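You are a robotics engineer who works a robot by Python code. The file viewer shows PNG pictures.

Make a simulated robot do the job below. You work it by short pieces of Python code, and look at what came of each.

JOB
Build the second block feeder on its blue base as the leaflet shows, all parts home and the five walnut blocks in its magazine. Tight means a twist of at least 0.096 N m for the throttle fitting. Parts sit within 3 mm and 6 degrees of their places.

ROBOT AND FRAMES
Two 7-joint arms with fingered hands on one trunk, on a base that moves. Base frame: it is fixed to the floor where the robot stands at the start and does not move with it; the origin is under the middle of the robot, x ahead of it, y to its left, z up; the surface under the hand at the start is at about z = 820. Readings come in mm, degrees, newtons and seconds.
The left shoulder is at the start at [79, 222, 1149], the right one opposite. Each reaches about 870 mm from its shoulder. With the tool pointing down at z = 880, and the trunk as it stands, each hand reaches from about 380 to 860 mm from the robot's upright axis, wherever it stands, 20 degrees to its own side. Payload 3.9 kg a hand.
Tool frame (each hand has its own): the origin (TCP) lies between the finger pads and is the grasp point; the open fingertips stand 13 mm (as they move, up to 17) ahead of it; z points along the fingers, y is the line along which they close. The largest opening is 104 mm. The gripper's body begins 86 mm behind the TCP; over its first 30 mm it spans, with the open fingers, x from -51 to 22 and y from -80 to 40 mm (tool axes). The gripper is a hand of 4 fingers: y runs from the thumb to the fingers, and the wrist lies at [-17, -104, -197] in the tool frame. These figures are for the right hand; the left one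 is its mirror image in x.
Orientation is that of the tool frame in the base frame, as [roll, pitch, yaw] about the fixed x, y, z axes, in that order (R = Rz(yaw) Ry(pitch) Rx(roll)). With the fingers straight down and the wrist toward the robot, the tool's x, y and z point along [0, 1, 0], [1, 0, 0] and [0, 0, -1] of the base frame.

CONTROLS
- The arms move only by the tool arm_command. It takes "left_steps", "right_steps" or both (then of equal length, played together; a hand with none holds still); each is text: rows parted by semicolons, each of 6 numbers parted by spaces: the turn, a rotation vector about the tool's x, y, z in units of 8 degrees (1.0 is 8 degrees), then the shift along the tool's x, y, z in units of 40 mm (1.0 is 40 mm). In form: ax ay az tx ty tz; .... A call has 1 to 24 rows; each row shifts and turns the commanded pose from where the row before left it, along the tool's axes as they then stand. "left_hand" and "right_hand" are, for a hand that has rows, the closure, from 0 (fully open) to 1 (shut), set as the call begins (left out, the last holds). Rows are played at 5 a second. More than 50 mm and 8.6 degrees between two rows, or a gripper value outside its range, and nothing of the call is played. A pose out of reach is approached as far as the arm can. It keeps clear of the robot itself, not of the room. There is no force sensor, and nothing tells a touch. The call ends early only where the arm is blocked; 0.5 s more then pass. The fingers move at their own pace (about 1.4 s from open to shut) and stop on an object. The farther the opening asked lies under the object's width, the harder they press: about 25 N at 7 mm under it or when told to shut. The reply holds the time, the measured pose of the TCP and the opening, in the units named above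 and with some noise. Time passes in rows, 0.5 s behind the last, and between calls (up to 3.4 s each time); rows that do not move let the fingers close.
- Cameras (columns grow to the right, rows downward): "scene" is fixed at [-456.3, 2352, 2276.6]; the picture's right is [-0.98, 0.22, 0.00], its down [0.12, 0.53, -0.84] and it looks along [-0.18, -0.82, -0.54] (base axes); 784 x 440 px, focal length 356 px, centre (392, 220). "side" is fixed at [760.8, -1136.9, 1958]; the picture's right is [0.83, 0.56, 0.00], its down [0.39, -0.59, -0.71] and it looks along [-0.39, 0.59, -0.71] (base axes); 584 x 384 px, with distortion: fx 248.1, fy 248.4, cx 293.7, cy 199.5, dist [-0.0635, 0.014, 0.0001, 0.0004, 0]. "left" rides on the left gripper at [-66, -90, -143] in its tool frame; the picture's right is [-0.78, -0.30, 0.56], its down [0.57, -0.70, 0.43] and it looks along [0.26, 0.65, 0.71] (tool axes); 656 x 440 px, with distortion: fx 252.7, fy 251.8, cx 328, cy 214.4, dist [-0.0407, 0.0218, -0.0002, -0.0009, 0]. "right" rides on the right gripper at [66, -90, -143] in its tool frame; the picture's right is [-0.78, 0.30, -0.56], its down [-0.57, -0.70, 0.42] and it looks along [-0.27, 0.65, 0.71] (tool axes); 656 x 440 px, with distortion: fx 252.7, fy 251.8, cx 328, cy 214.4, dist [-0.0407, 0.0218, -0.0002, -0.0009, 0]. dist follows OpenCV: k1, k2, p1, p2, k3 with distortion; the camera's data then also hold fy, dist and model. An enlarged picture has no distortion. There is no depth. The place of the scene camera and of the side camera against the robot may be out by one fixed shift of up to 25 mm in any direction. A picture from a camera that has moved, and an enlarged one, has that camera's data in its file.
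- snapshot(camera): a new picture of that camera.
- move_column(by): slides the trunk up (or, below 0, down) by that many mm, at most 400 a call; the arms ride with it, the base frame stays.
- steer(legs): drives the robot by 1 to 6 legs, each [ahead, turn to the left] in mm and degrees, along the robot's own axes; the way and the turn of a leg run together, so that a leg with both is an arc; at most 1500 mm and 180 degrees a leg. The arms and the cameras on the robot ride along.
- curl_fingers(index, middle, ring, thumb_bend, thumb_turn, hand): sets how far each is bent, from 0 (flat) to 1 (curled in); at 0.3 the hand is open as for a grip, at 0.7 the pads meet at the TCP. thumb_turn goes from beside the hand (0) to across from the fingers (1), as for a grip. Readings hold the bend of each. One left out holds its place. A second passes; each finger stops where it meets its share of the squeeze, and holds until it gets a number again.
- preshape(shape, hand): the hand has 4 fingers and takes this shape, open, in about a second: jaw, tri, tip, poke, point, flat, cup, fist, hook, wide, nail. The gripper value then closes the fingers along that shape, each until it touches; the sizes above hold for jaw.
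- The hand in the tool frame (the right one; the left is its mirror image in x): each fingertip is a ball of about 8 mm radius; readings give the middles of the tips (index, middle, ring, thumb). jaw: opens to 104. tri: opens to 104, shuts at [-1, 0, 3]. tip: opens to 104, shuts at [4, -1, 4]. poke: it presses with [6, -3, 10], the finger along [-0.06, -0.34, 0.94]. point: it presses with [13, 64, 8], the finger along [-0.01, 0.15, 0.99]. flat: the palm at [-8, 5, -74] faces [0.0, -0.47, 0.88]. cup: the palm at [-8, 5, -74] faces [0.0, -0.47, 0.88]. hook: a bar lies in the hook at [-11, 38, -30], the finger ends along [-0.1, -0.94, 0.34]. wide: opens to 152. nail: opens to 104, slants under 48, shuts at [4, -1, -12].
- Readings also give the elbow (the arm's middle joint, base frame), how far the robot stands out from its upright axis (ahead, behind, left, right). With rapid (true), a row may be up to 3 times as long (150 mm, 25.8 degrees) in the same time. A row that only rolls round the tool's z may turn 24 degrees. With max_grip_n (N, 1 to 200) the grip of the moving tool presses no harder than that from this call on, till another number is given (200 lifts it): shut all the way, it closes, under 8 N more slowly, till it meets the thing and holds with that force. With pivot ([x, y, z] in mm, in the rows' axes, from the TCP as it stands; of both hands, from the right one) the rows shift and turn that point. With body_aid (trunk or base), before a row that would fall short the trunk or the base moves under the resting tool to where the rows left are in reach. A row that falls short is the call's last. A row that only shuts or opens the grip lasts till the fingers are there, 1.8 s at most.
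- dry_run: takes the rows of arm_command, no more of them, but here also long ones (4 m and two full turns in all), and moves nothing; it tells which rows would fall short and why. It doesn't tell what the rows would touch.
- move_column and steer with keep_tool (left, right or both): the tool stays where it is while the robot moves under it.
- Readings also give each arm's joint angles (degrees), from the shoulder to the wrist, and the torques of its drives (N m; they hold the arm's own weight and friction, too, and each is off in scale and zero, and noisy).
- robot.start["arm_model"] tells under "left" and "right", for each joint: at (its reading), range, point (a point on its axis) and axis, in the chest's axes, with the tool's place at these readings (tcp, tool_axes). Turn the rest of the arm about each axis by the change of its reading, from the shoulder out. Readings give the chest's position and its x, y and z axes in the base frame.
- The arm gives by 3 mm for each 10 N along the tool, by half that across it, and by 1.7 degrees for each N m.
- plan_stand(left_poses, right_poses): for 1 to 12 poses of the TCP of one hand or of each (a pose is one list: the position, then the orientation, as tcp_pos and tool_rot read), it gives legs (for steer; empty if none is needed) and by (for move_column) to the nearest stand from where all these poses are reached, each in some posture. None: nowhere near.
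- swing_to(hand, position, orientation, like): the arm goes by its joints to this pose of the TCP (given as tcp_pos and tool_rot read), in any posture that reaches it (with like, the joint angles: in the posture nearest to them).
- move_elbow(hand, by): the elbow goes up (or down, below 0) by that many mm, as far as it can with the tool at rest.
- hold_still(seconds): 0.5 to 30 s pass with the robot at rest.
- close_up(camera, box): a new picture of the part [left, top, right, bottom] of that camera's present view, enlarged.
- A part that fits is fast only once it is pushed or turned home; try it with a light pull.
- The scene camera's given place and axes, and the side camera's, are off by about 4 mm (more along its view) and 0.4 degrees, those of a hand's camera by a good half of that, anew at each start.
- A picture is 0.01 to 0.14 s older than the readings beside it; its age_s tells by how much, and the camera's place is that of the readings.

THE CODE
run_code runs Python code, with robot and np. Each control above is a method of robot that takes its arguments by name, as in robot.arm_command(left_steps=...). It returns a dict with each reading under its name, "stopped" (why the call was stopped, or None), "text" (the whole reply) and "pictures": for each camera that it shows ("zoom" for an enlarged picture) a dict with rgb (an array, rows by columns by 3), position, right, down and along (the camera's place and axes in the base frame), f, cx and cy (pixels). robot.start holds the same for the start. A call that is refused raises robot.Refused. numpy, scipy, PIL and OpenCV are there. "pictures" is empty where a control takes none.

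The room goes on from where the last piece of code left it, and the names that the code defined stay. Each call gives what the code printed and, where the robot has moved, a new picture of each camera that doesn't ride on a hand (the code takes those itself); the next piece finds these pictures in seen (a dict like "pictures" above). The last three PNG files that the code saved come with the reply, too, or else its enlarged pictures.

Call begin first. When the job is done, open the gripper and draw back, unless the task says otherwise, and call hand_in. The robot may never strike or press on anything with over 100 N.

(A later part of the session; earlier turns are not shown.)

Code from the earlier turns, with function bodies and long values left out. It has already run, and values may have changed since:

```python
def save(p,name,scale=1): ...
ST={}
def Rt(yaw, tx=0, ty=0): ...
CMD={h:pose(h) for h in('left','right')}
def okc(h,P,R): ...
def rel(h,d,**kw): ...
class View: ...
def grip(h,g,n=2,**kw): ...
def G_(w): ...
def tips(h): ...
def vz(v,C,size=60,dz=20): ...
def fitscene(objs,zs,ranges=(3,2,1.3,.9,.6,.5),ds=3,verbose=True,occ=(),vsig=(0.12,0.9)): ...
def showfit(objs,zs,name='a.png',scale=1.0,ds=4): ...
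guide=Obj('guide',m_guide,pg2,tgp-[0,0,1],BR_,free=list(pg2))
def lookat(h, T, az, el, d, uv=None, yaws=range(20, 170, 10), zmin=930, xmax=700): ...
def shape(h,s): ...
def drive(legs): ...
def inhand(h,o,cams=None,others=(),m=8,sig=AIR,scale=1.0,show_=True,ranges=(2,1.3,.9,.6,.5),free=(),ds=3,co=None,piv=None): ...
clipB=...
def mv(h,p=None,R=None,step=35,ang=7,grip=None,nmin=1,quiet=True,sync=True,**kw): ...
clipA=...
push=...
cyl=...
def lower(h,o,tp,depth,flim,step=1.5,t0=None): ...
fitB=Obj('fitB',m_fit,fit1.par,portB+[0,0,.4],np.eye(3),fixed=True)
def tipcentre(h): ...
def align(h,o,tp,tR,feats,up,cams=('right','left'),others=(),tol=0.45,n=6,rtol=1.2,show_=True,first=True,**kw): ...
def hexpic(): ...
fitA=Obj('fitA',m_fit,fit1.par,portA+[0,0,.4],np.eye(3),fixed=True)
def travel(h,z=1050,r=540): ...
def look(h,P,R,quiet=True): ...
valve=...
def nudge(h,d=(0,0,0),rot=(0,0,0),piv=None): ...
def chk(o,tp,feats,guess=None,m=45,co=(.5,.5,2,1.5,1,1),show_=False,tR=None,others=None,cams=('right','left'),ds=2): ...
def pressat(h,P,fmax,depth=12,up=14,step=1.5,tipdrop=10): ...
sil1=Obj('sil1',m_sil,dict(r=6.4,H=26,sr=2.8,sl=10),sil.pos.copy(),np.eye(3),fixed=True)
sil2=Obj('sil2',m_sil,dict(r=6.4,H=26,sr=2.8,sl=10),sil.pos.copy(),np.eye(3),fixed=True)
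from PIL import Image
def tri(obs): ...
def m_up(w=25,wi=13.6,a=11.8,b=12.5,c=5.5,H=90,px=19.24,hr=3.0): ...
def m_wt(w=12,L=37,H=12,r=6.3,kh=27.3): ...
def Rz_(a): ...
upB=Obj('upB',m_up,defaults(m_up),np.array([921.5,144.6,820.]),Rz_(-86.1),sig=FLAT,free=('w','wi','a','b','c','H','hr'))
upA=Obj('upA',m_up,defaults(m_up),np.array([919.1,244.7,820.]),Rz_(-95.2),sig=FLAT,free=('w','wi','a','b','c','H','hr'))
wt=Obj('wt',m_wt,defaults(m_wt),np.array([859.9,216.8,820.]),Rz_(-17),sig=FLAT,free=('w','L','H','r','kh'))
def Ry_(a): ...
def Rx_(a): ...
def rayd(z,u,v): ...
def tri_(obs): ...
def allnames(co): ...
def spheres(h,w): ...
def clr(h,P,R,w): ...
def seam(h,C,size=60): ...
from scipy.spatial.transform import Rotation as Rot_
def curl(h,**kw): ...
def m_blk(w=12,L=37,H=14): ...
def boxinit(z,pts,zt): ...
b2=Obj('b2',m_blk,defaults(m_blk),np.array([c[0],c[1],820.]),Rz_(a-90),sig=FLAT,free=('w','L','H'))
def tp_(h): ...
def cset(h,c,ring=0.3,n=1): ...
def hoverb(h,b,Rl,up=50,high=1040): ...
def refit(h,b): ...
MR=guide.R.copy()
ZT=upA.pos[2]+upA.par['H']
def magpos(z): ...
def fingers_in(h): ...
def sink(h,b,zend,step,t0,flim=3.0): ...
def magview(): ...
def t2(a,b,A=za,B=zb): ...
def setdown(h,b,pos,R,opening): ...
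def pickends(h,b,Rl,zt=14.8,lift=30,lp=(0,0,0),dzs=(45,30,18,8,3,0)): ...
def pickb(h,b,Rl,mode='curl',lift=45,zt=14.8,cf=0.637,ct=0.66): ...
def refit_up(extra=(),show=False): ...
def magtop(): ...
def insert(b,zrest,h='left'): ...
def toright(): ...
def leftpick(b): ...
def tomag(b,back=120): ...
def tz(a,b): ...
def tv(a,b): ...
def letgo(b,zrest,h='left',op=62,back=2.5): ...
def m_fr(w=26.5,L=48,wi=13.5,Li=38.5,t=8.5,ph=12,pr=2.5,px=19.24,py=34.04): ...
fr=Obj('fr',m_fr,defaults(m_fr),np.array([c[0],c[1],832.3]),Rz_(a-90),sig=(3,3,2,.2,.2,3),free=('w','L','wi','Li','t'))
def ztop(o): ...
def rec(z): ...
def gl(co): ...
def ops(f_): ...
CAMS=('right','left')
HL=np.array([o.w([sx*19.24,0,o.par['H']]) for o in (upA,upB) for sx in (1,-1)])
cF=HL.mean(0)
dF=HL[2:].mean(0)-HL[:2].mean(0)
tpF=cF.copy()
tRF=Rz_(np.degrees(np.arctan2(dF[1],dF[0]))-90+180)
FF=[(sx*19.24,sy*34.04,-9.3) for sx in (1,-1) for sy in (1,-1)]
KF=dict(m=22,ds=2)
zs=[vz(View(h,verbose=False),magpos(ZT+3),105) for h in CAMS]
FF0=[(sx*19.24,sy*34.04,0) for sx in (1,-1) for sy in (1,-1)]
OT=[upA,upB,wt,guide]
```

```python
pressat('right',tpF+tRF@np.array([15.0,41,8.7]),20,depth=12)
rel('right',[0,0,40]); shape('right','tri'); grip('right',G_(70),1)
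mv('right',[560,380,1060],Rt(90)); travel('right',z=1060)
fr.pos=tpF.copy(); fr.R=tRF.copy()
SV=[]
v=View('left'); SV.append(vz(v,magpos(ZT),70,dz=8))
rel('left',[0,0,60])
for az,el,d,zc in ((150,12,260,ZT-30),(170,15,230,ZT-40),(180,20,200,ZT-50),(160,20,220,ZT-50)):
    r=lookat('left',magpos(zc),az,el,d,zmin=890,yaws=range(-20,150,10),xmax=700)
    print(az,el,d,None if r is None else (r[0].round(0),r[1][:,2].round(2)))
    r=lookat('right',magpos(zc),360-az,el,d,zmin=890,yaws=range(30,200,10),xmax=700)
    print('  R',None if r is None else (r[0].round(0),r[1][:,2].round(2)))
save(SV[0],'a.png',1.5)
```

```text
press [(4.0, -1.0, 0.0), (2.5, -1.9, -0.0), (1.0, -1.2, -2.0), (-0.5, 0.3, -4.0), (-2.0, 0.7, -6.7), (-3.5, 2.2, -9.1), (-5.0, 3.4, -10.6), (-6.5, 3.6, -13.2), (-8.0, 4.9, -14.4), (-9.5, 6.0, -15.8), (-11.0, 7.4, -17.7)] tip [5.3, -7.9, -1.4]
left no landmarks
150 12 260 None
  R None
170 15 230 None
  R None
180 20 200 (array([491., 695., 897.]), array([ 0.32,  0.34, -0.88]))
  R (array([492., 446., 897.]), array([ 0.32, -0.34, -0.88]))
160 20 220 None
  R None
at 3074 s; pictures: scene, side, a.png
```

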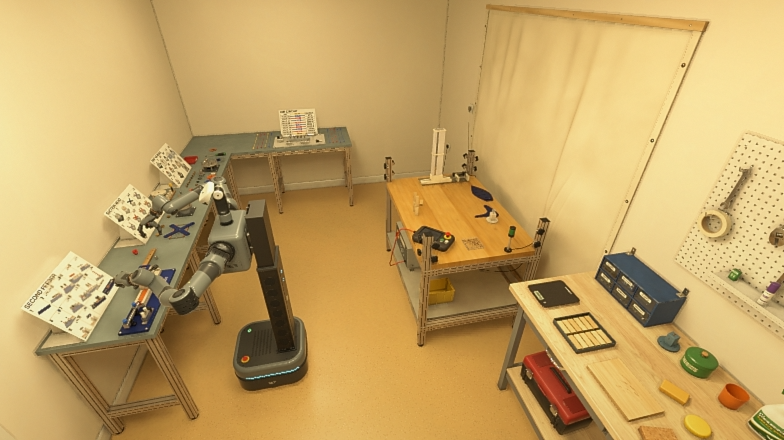

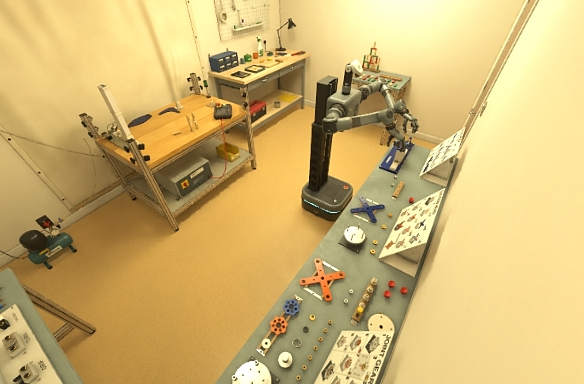

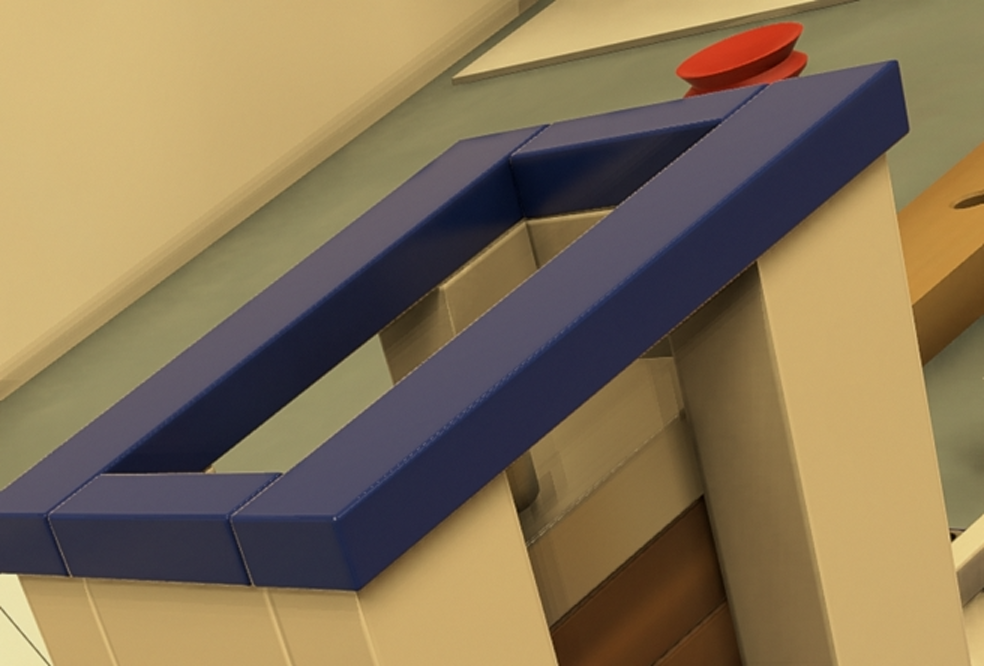

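```python
travel('left',z=1060)
r=lookat('right',magpos(ZT-50),180,20,200,zmin=890,yaws=range(30,200,10),xmax=700)
Pq=r[0]+[-8,-5,5]
mv('right',Pq+[0,0,110],r[1]); mv('right',Pq,r[1],step=20); robot.hold_still(seconds=0.5)
v=View('right'); z=vz(v,magpos(ZT-55),110,dz=55)
Image.fromarray((255*(z['rgb']/255.)**0.8).astype(np.uint8)).resize((1312,888),Image.LANCZOS).save('a.png')
save(v.p0,'b.png',1.6)
```

```text
right cmd [ 484.07  440.72 1011.61] err [  9.33 -12.72   5.79] [2.5  2.71 2.02] w 69.8
right no landmarks
at 3080 s; pictures: scene, side, a.png, b.png
```

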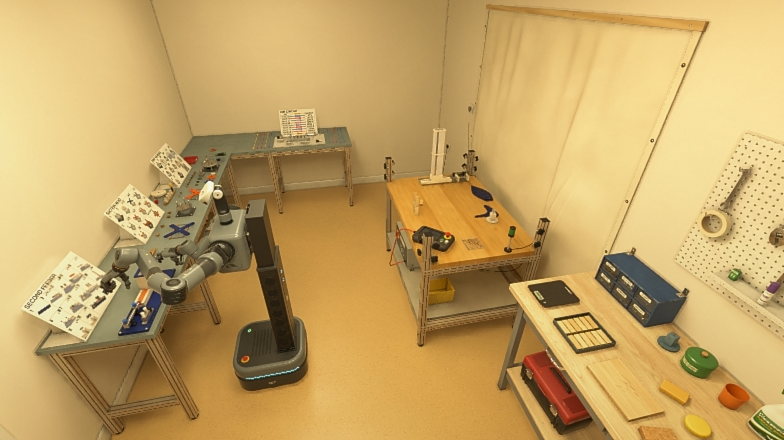

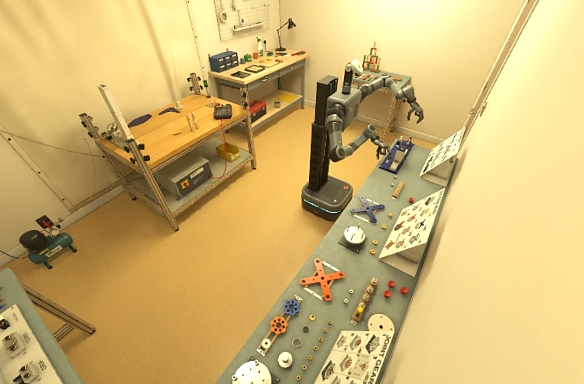

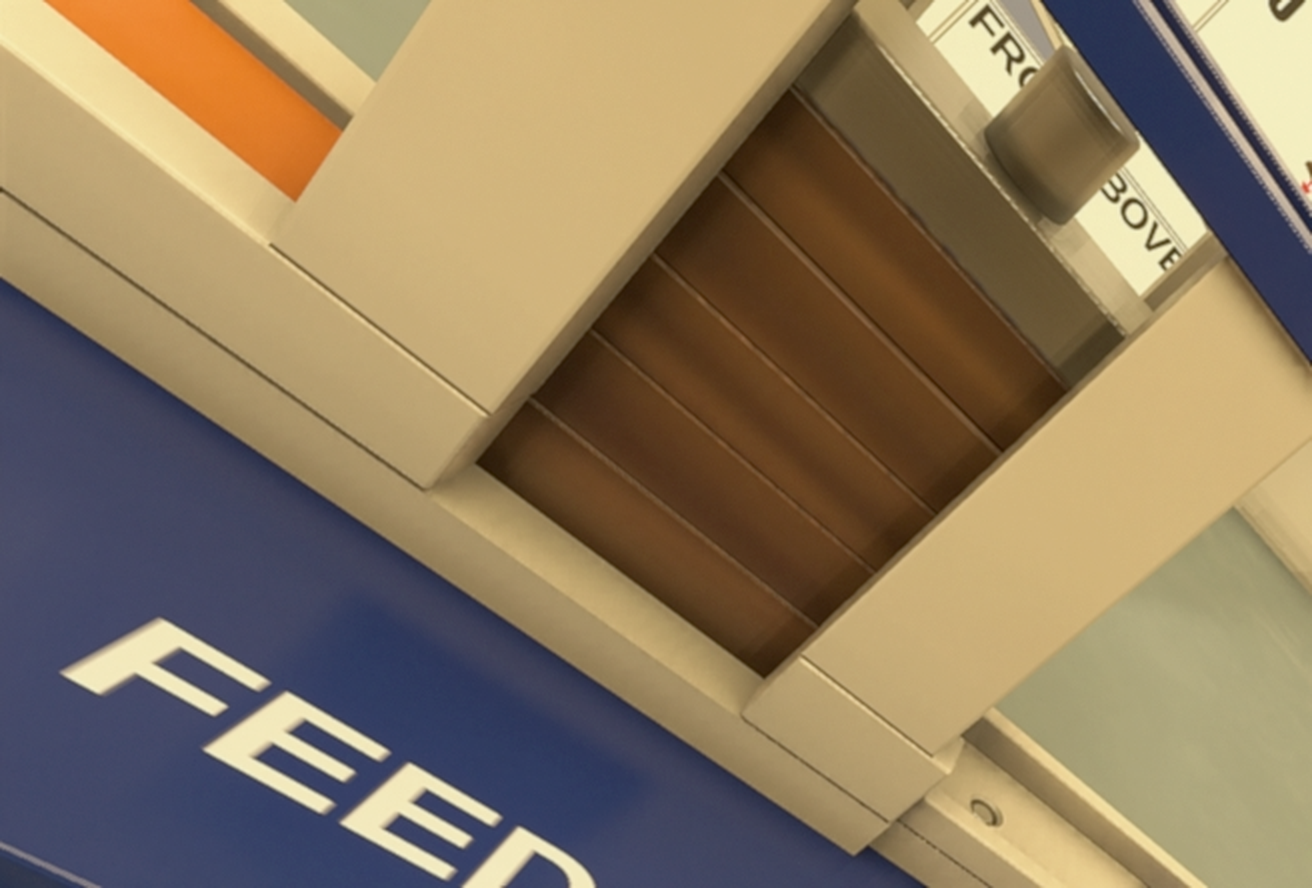

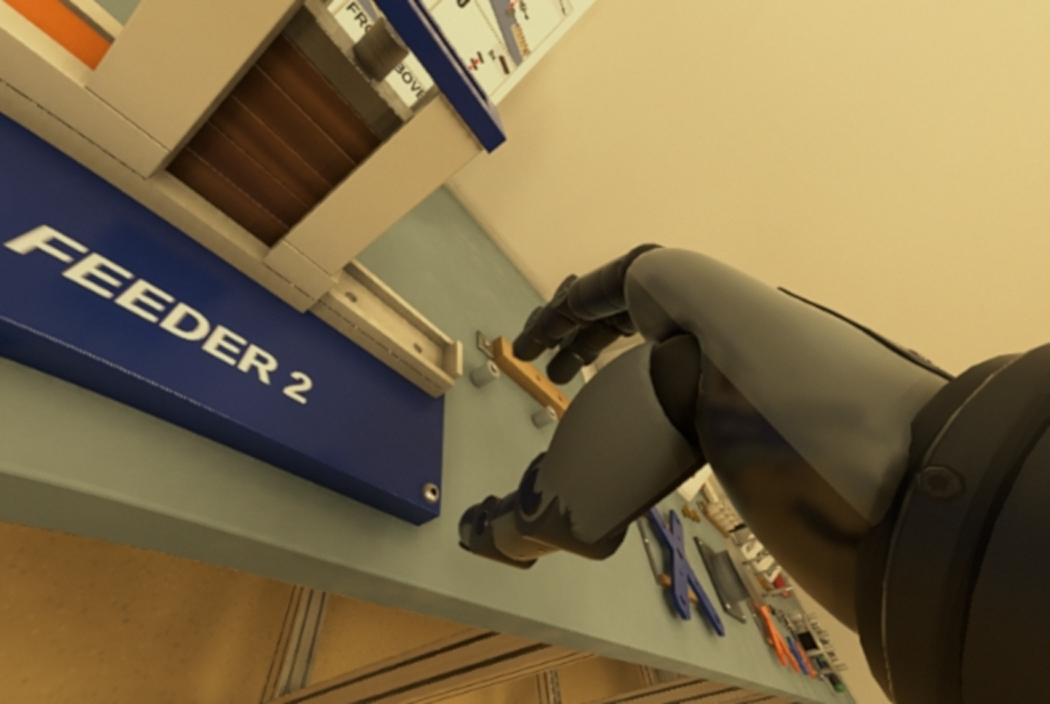

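```python
mv('right',[500,380,930],r[1],step=20); mv('right',[540,360,1000],Rt(90)); travel('right',z=1060)
SV=[]
for P,R in (([600,830,1000],Rt(90)),([600,770,1010],Rt(30))):
    print(okc('left',P,R),clr('left',P,R,52))
    mv('left',P,R); robot.hold_still(seconds=0.5)
    v=View('left',verbose=False); SV.append(vz(v,np.array([545,790,865.]),190))
objs=[clipA,clipB,push,cyl,fitB,fitA,valve,sil1,sil2]
old={o.name:(o.pos.copy(),o.R.copy(),o.sig,o.free) for o in objs}
for o in objs: o.fixed=False; o.free=(); o.sig=(1,1,1,1,1,1)
fitscene(objs+[guide],SV,verbose=False,ds=2)
for o in objs:
    p0,R0=old[o.name][:2]; print(o.name,(o.pos-p0).round(2),np.degrees(Rot_.from_matrix(o.R@R0.T).as_rotvec()).round(1)); o.fixed=True
showfit(objs+[guide],SV,'a.png',scale=1.4)
Image.fromarray(np.hstack([z['rgb'] for z in SV])).resize((1968,666),Image.LANCZOS).save('b.png')
```

```text
True {'wall': (295, 7), 'S': (740, 5), 'L': (175, 5), 'bench': (165, 3)}
True {'wall': (295, 13), 'S': (656, 7), 'L': (188, 1), 'bench': (175, 3)}
clipA [ 0.14  0.12 -0.41] [-0.2  0.1 -0.5]
clipB [ 0.14  0.17 -0.4 ] [-0.  -0.  -0.1]
push [-0.49  0.5   1.26] [ 0.1 -1.6 -0.2]
cyl [0.08 0.2  0.1 ] [ 0.  -0.1  0.1]
fitB [ 0.47  0.08 -0.08] [-0.  -0.6 -0. ]
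fitA [0.35 0.32 0.09] [ 0.  -0.5  0. ]
valve [0.07 0.12 0.68] [0.  0.4 0.1]
sil1 [-0.01  0.56 -0.54] [-0.3  0.1 -0. ]
sil2 [0.09 0.44 0.3 ] [ 0.  -0.2  0. ]
at 3088 s; pictures: scene, side, a.png, b.png
```

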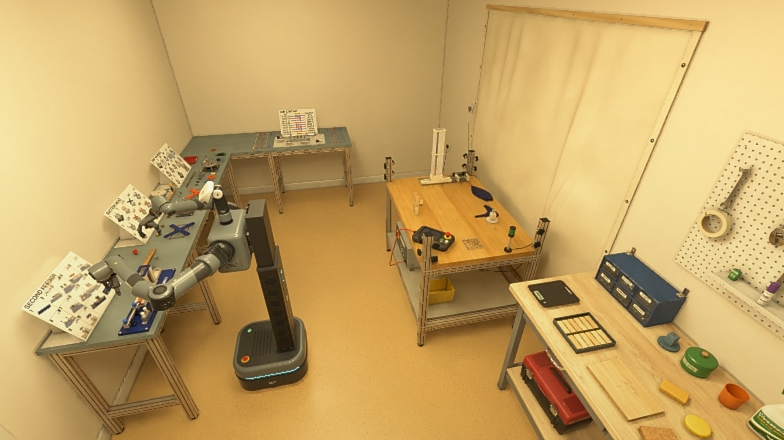

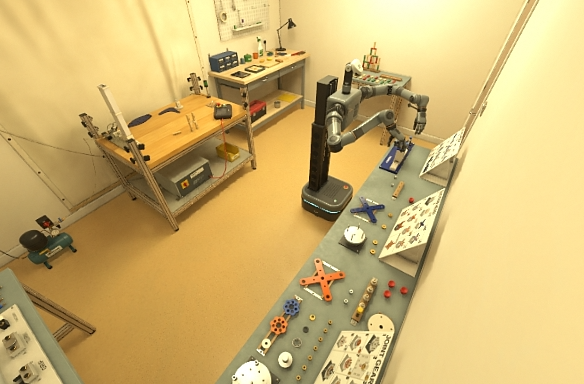

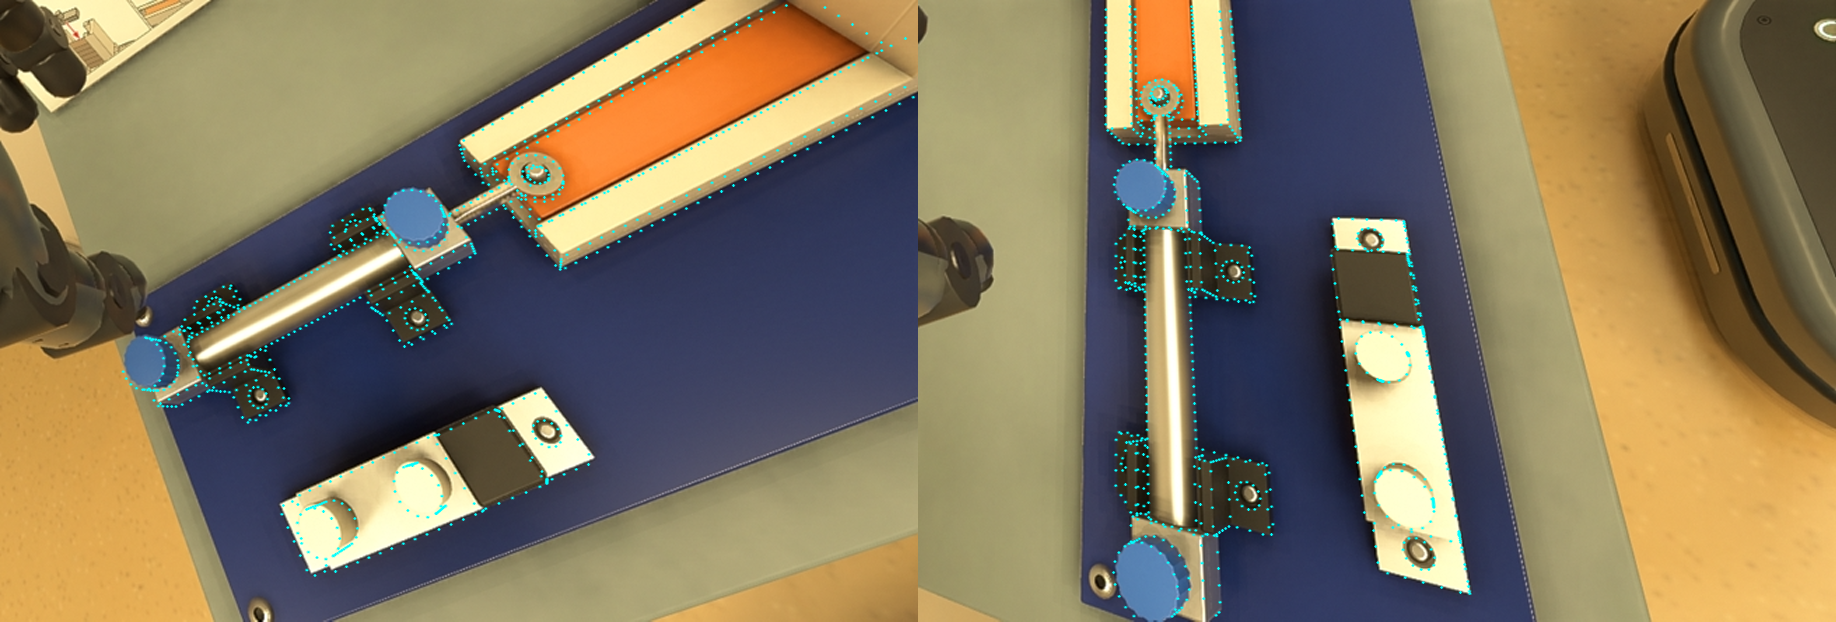

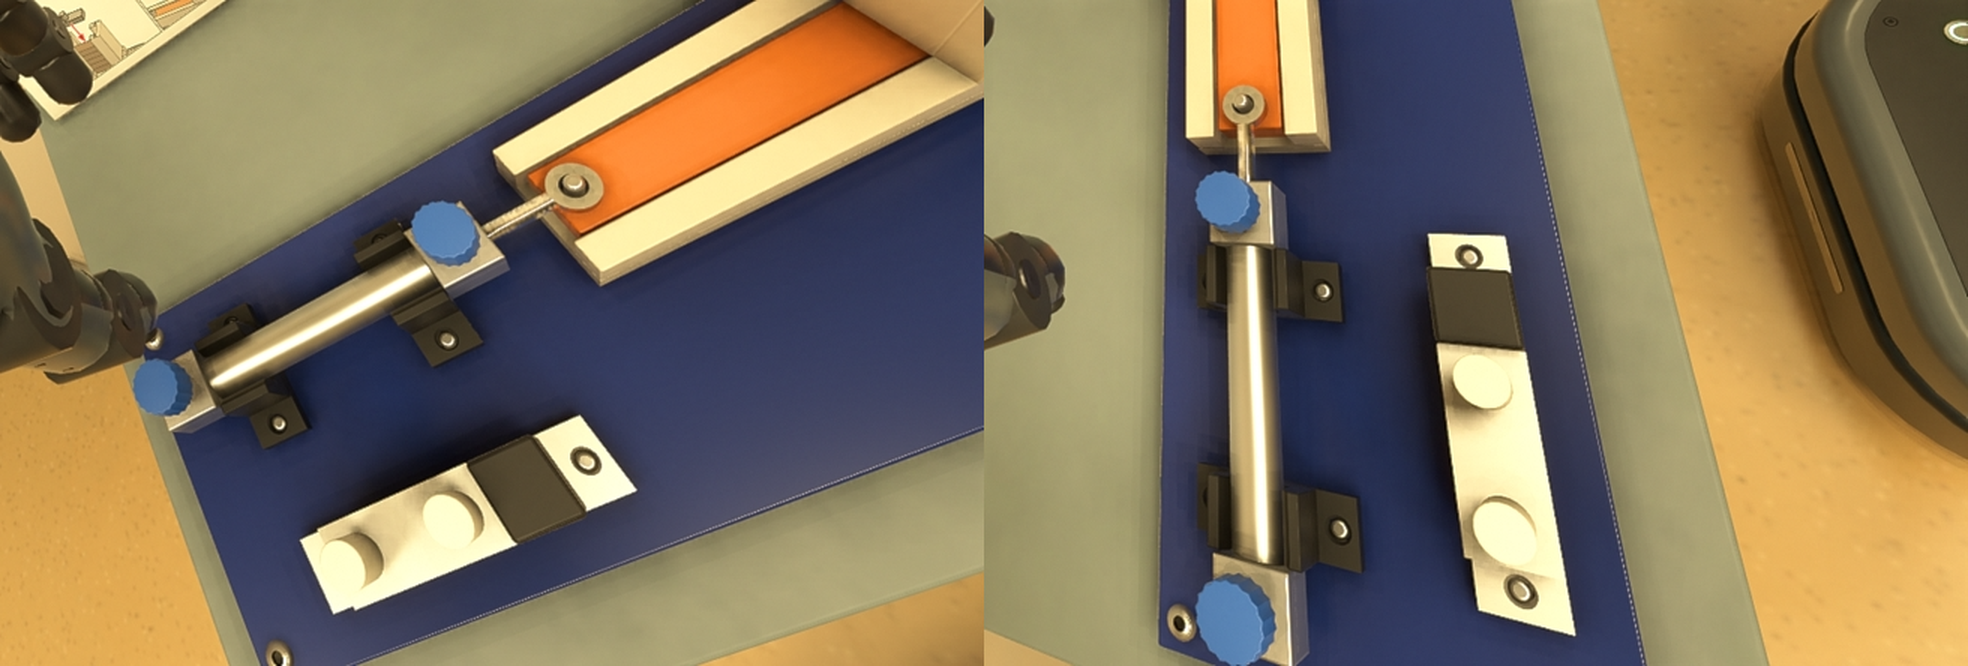

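```python
travel('left',z=1100); travel('right',z=1100)
grip('left',0.0,4); grip('right',0.0,4)
drive([[-250,0]])
robot.hold_still(seconds=3)
za=robot.close_up(camera='side',box=[335,125,455,245])['pictures']['zoom']
zb=robot.close_up(camera='side',box=[290,215,440,345])['pictures']['zoom']
zc=robot.close_up(camera='scene',box=[85,225,205,345])['pictures']['zoom']
ims=[Image.fromarray(z['rgb']) for z in (za,zb,zc)]; ims=[i.resize((int(i.width*640/i.height),640),Image.LANCZOS) for i in ims]
Image.fromarray(np.hstack([np.asarray(i) for i in ims])).save('a.png')
print(ST['left_grip_width'],ST['right_grip_width'],ST['left_tcp_pos'],ST['right_tcp_pos'])
```

```text
stand [-238.8  599.2   -0.6] chest [-234.3, 598.6, 1149.0] -0.45
95.3 96.2 [307.5, 825.2, 1098.7] [303.9, 364.7, 1099.1]
at 3111 s; pictures: scene, side
```

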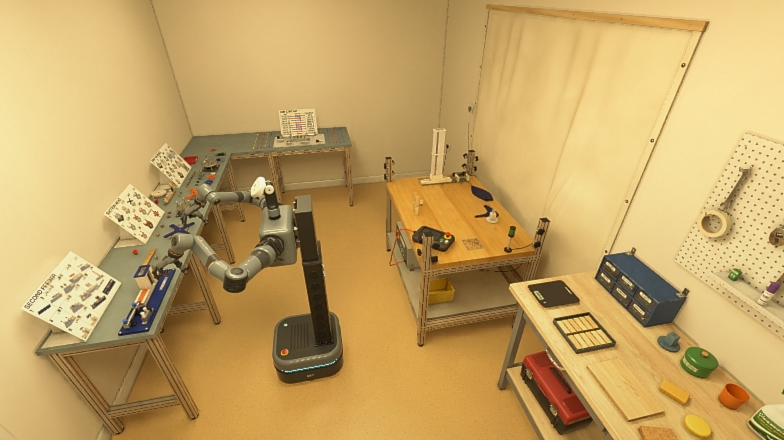

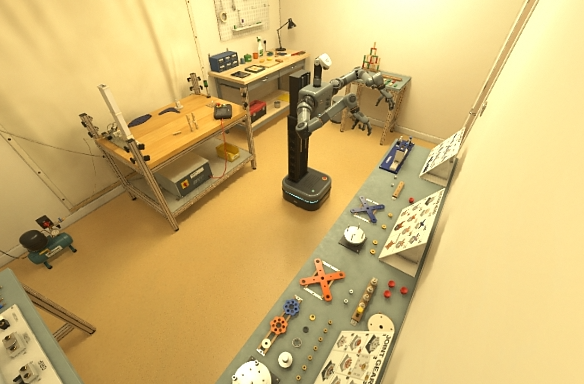

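View /workdir/runs/start0/a.png

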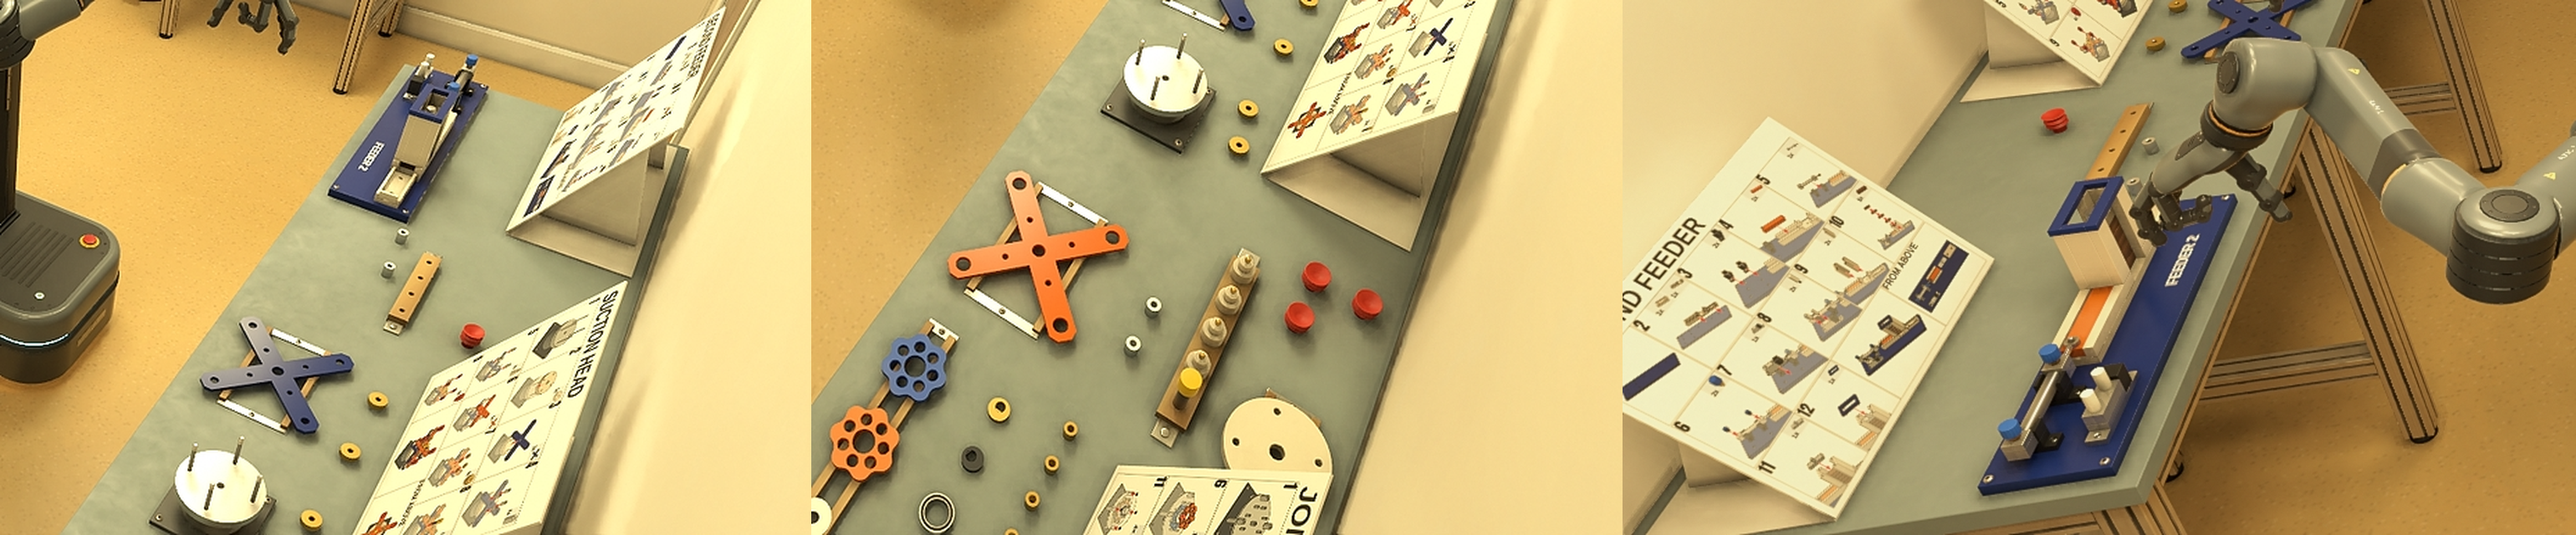

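Request:
hand_in()

```text
Handed in.
```

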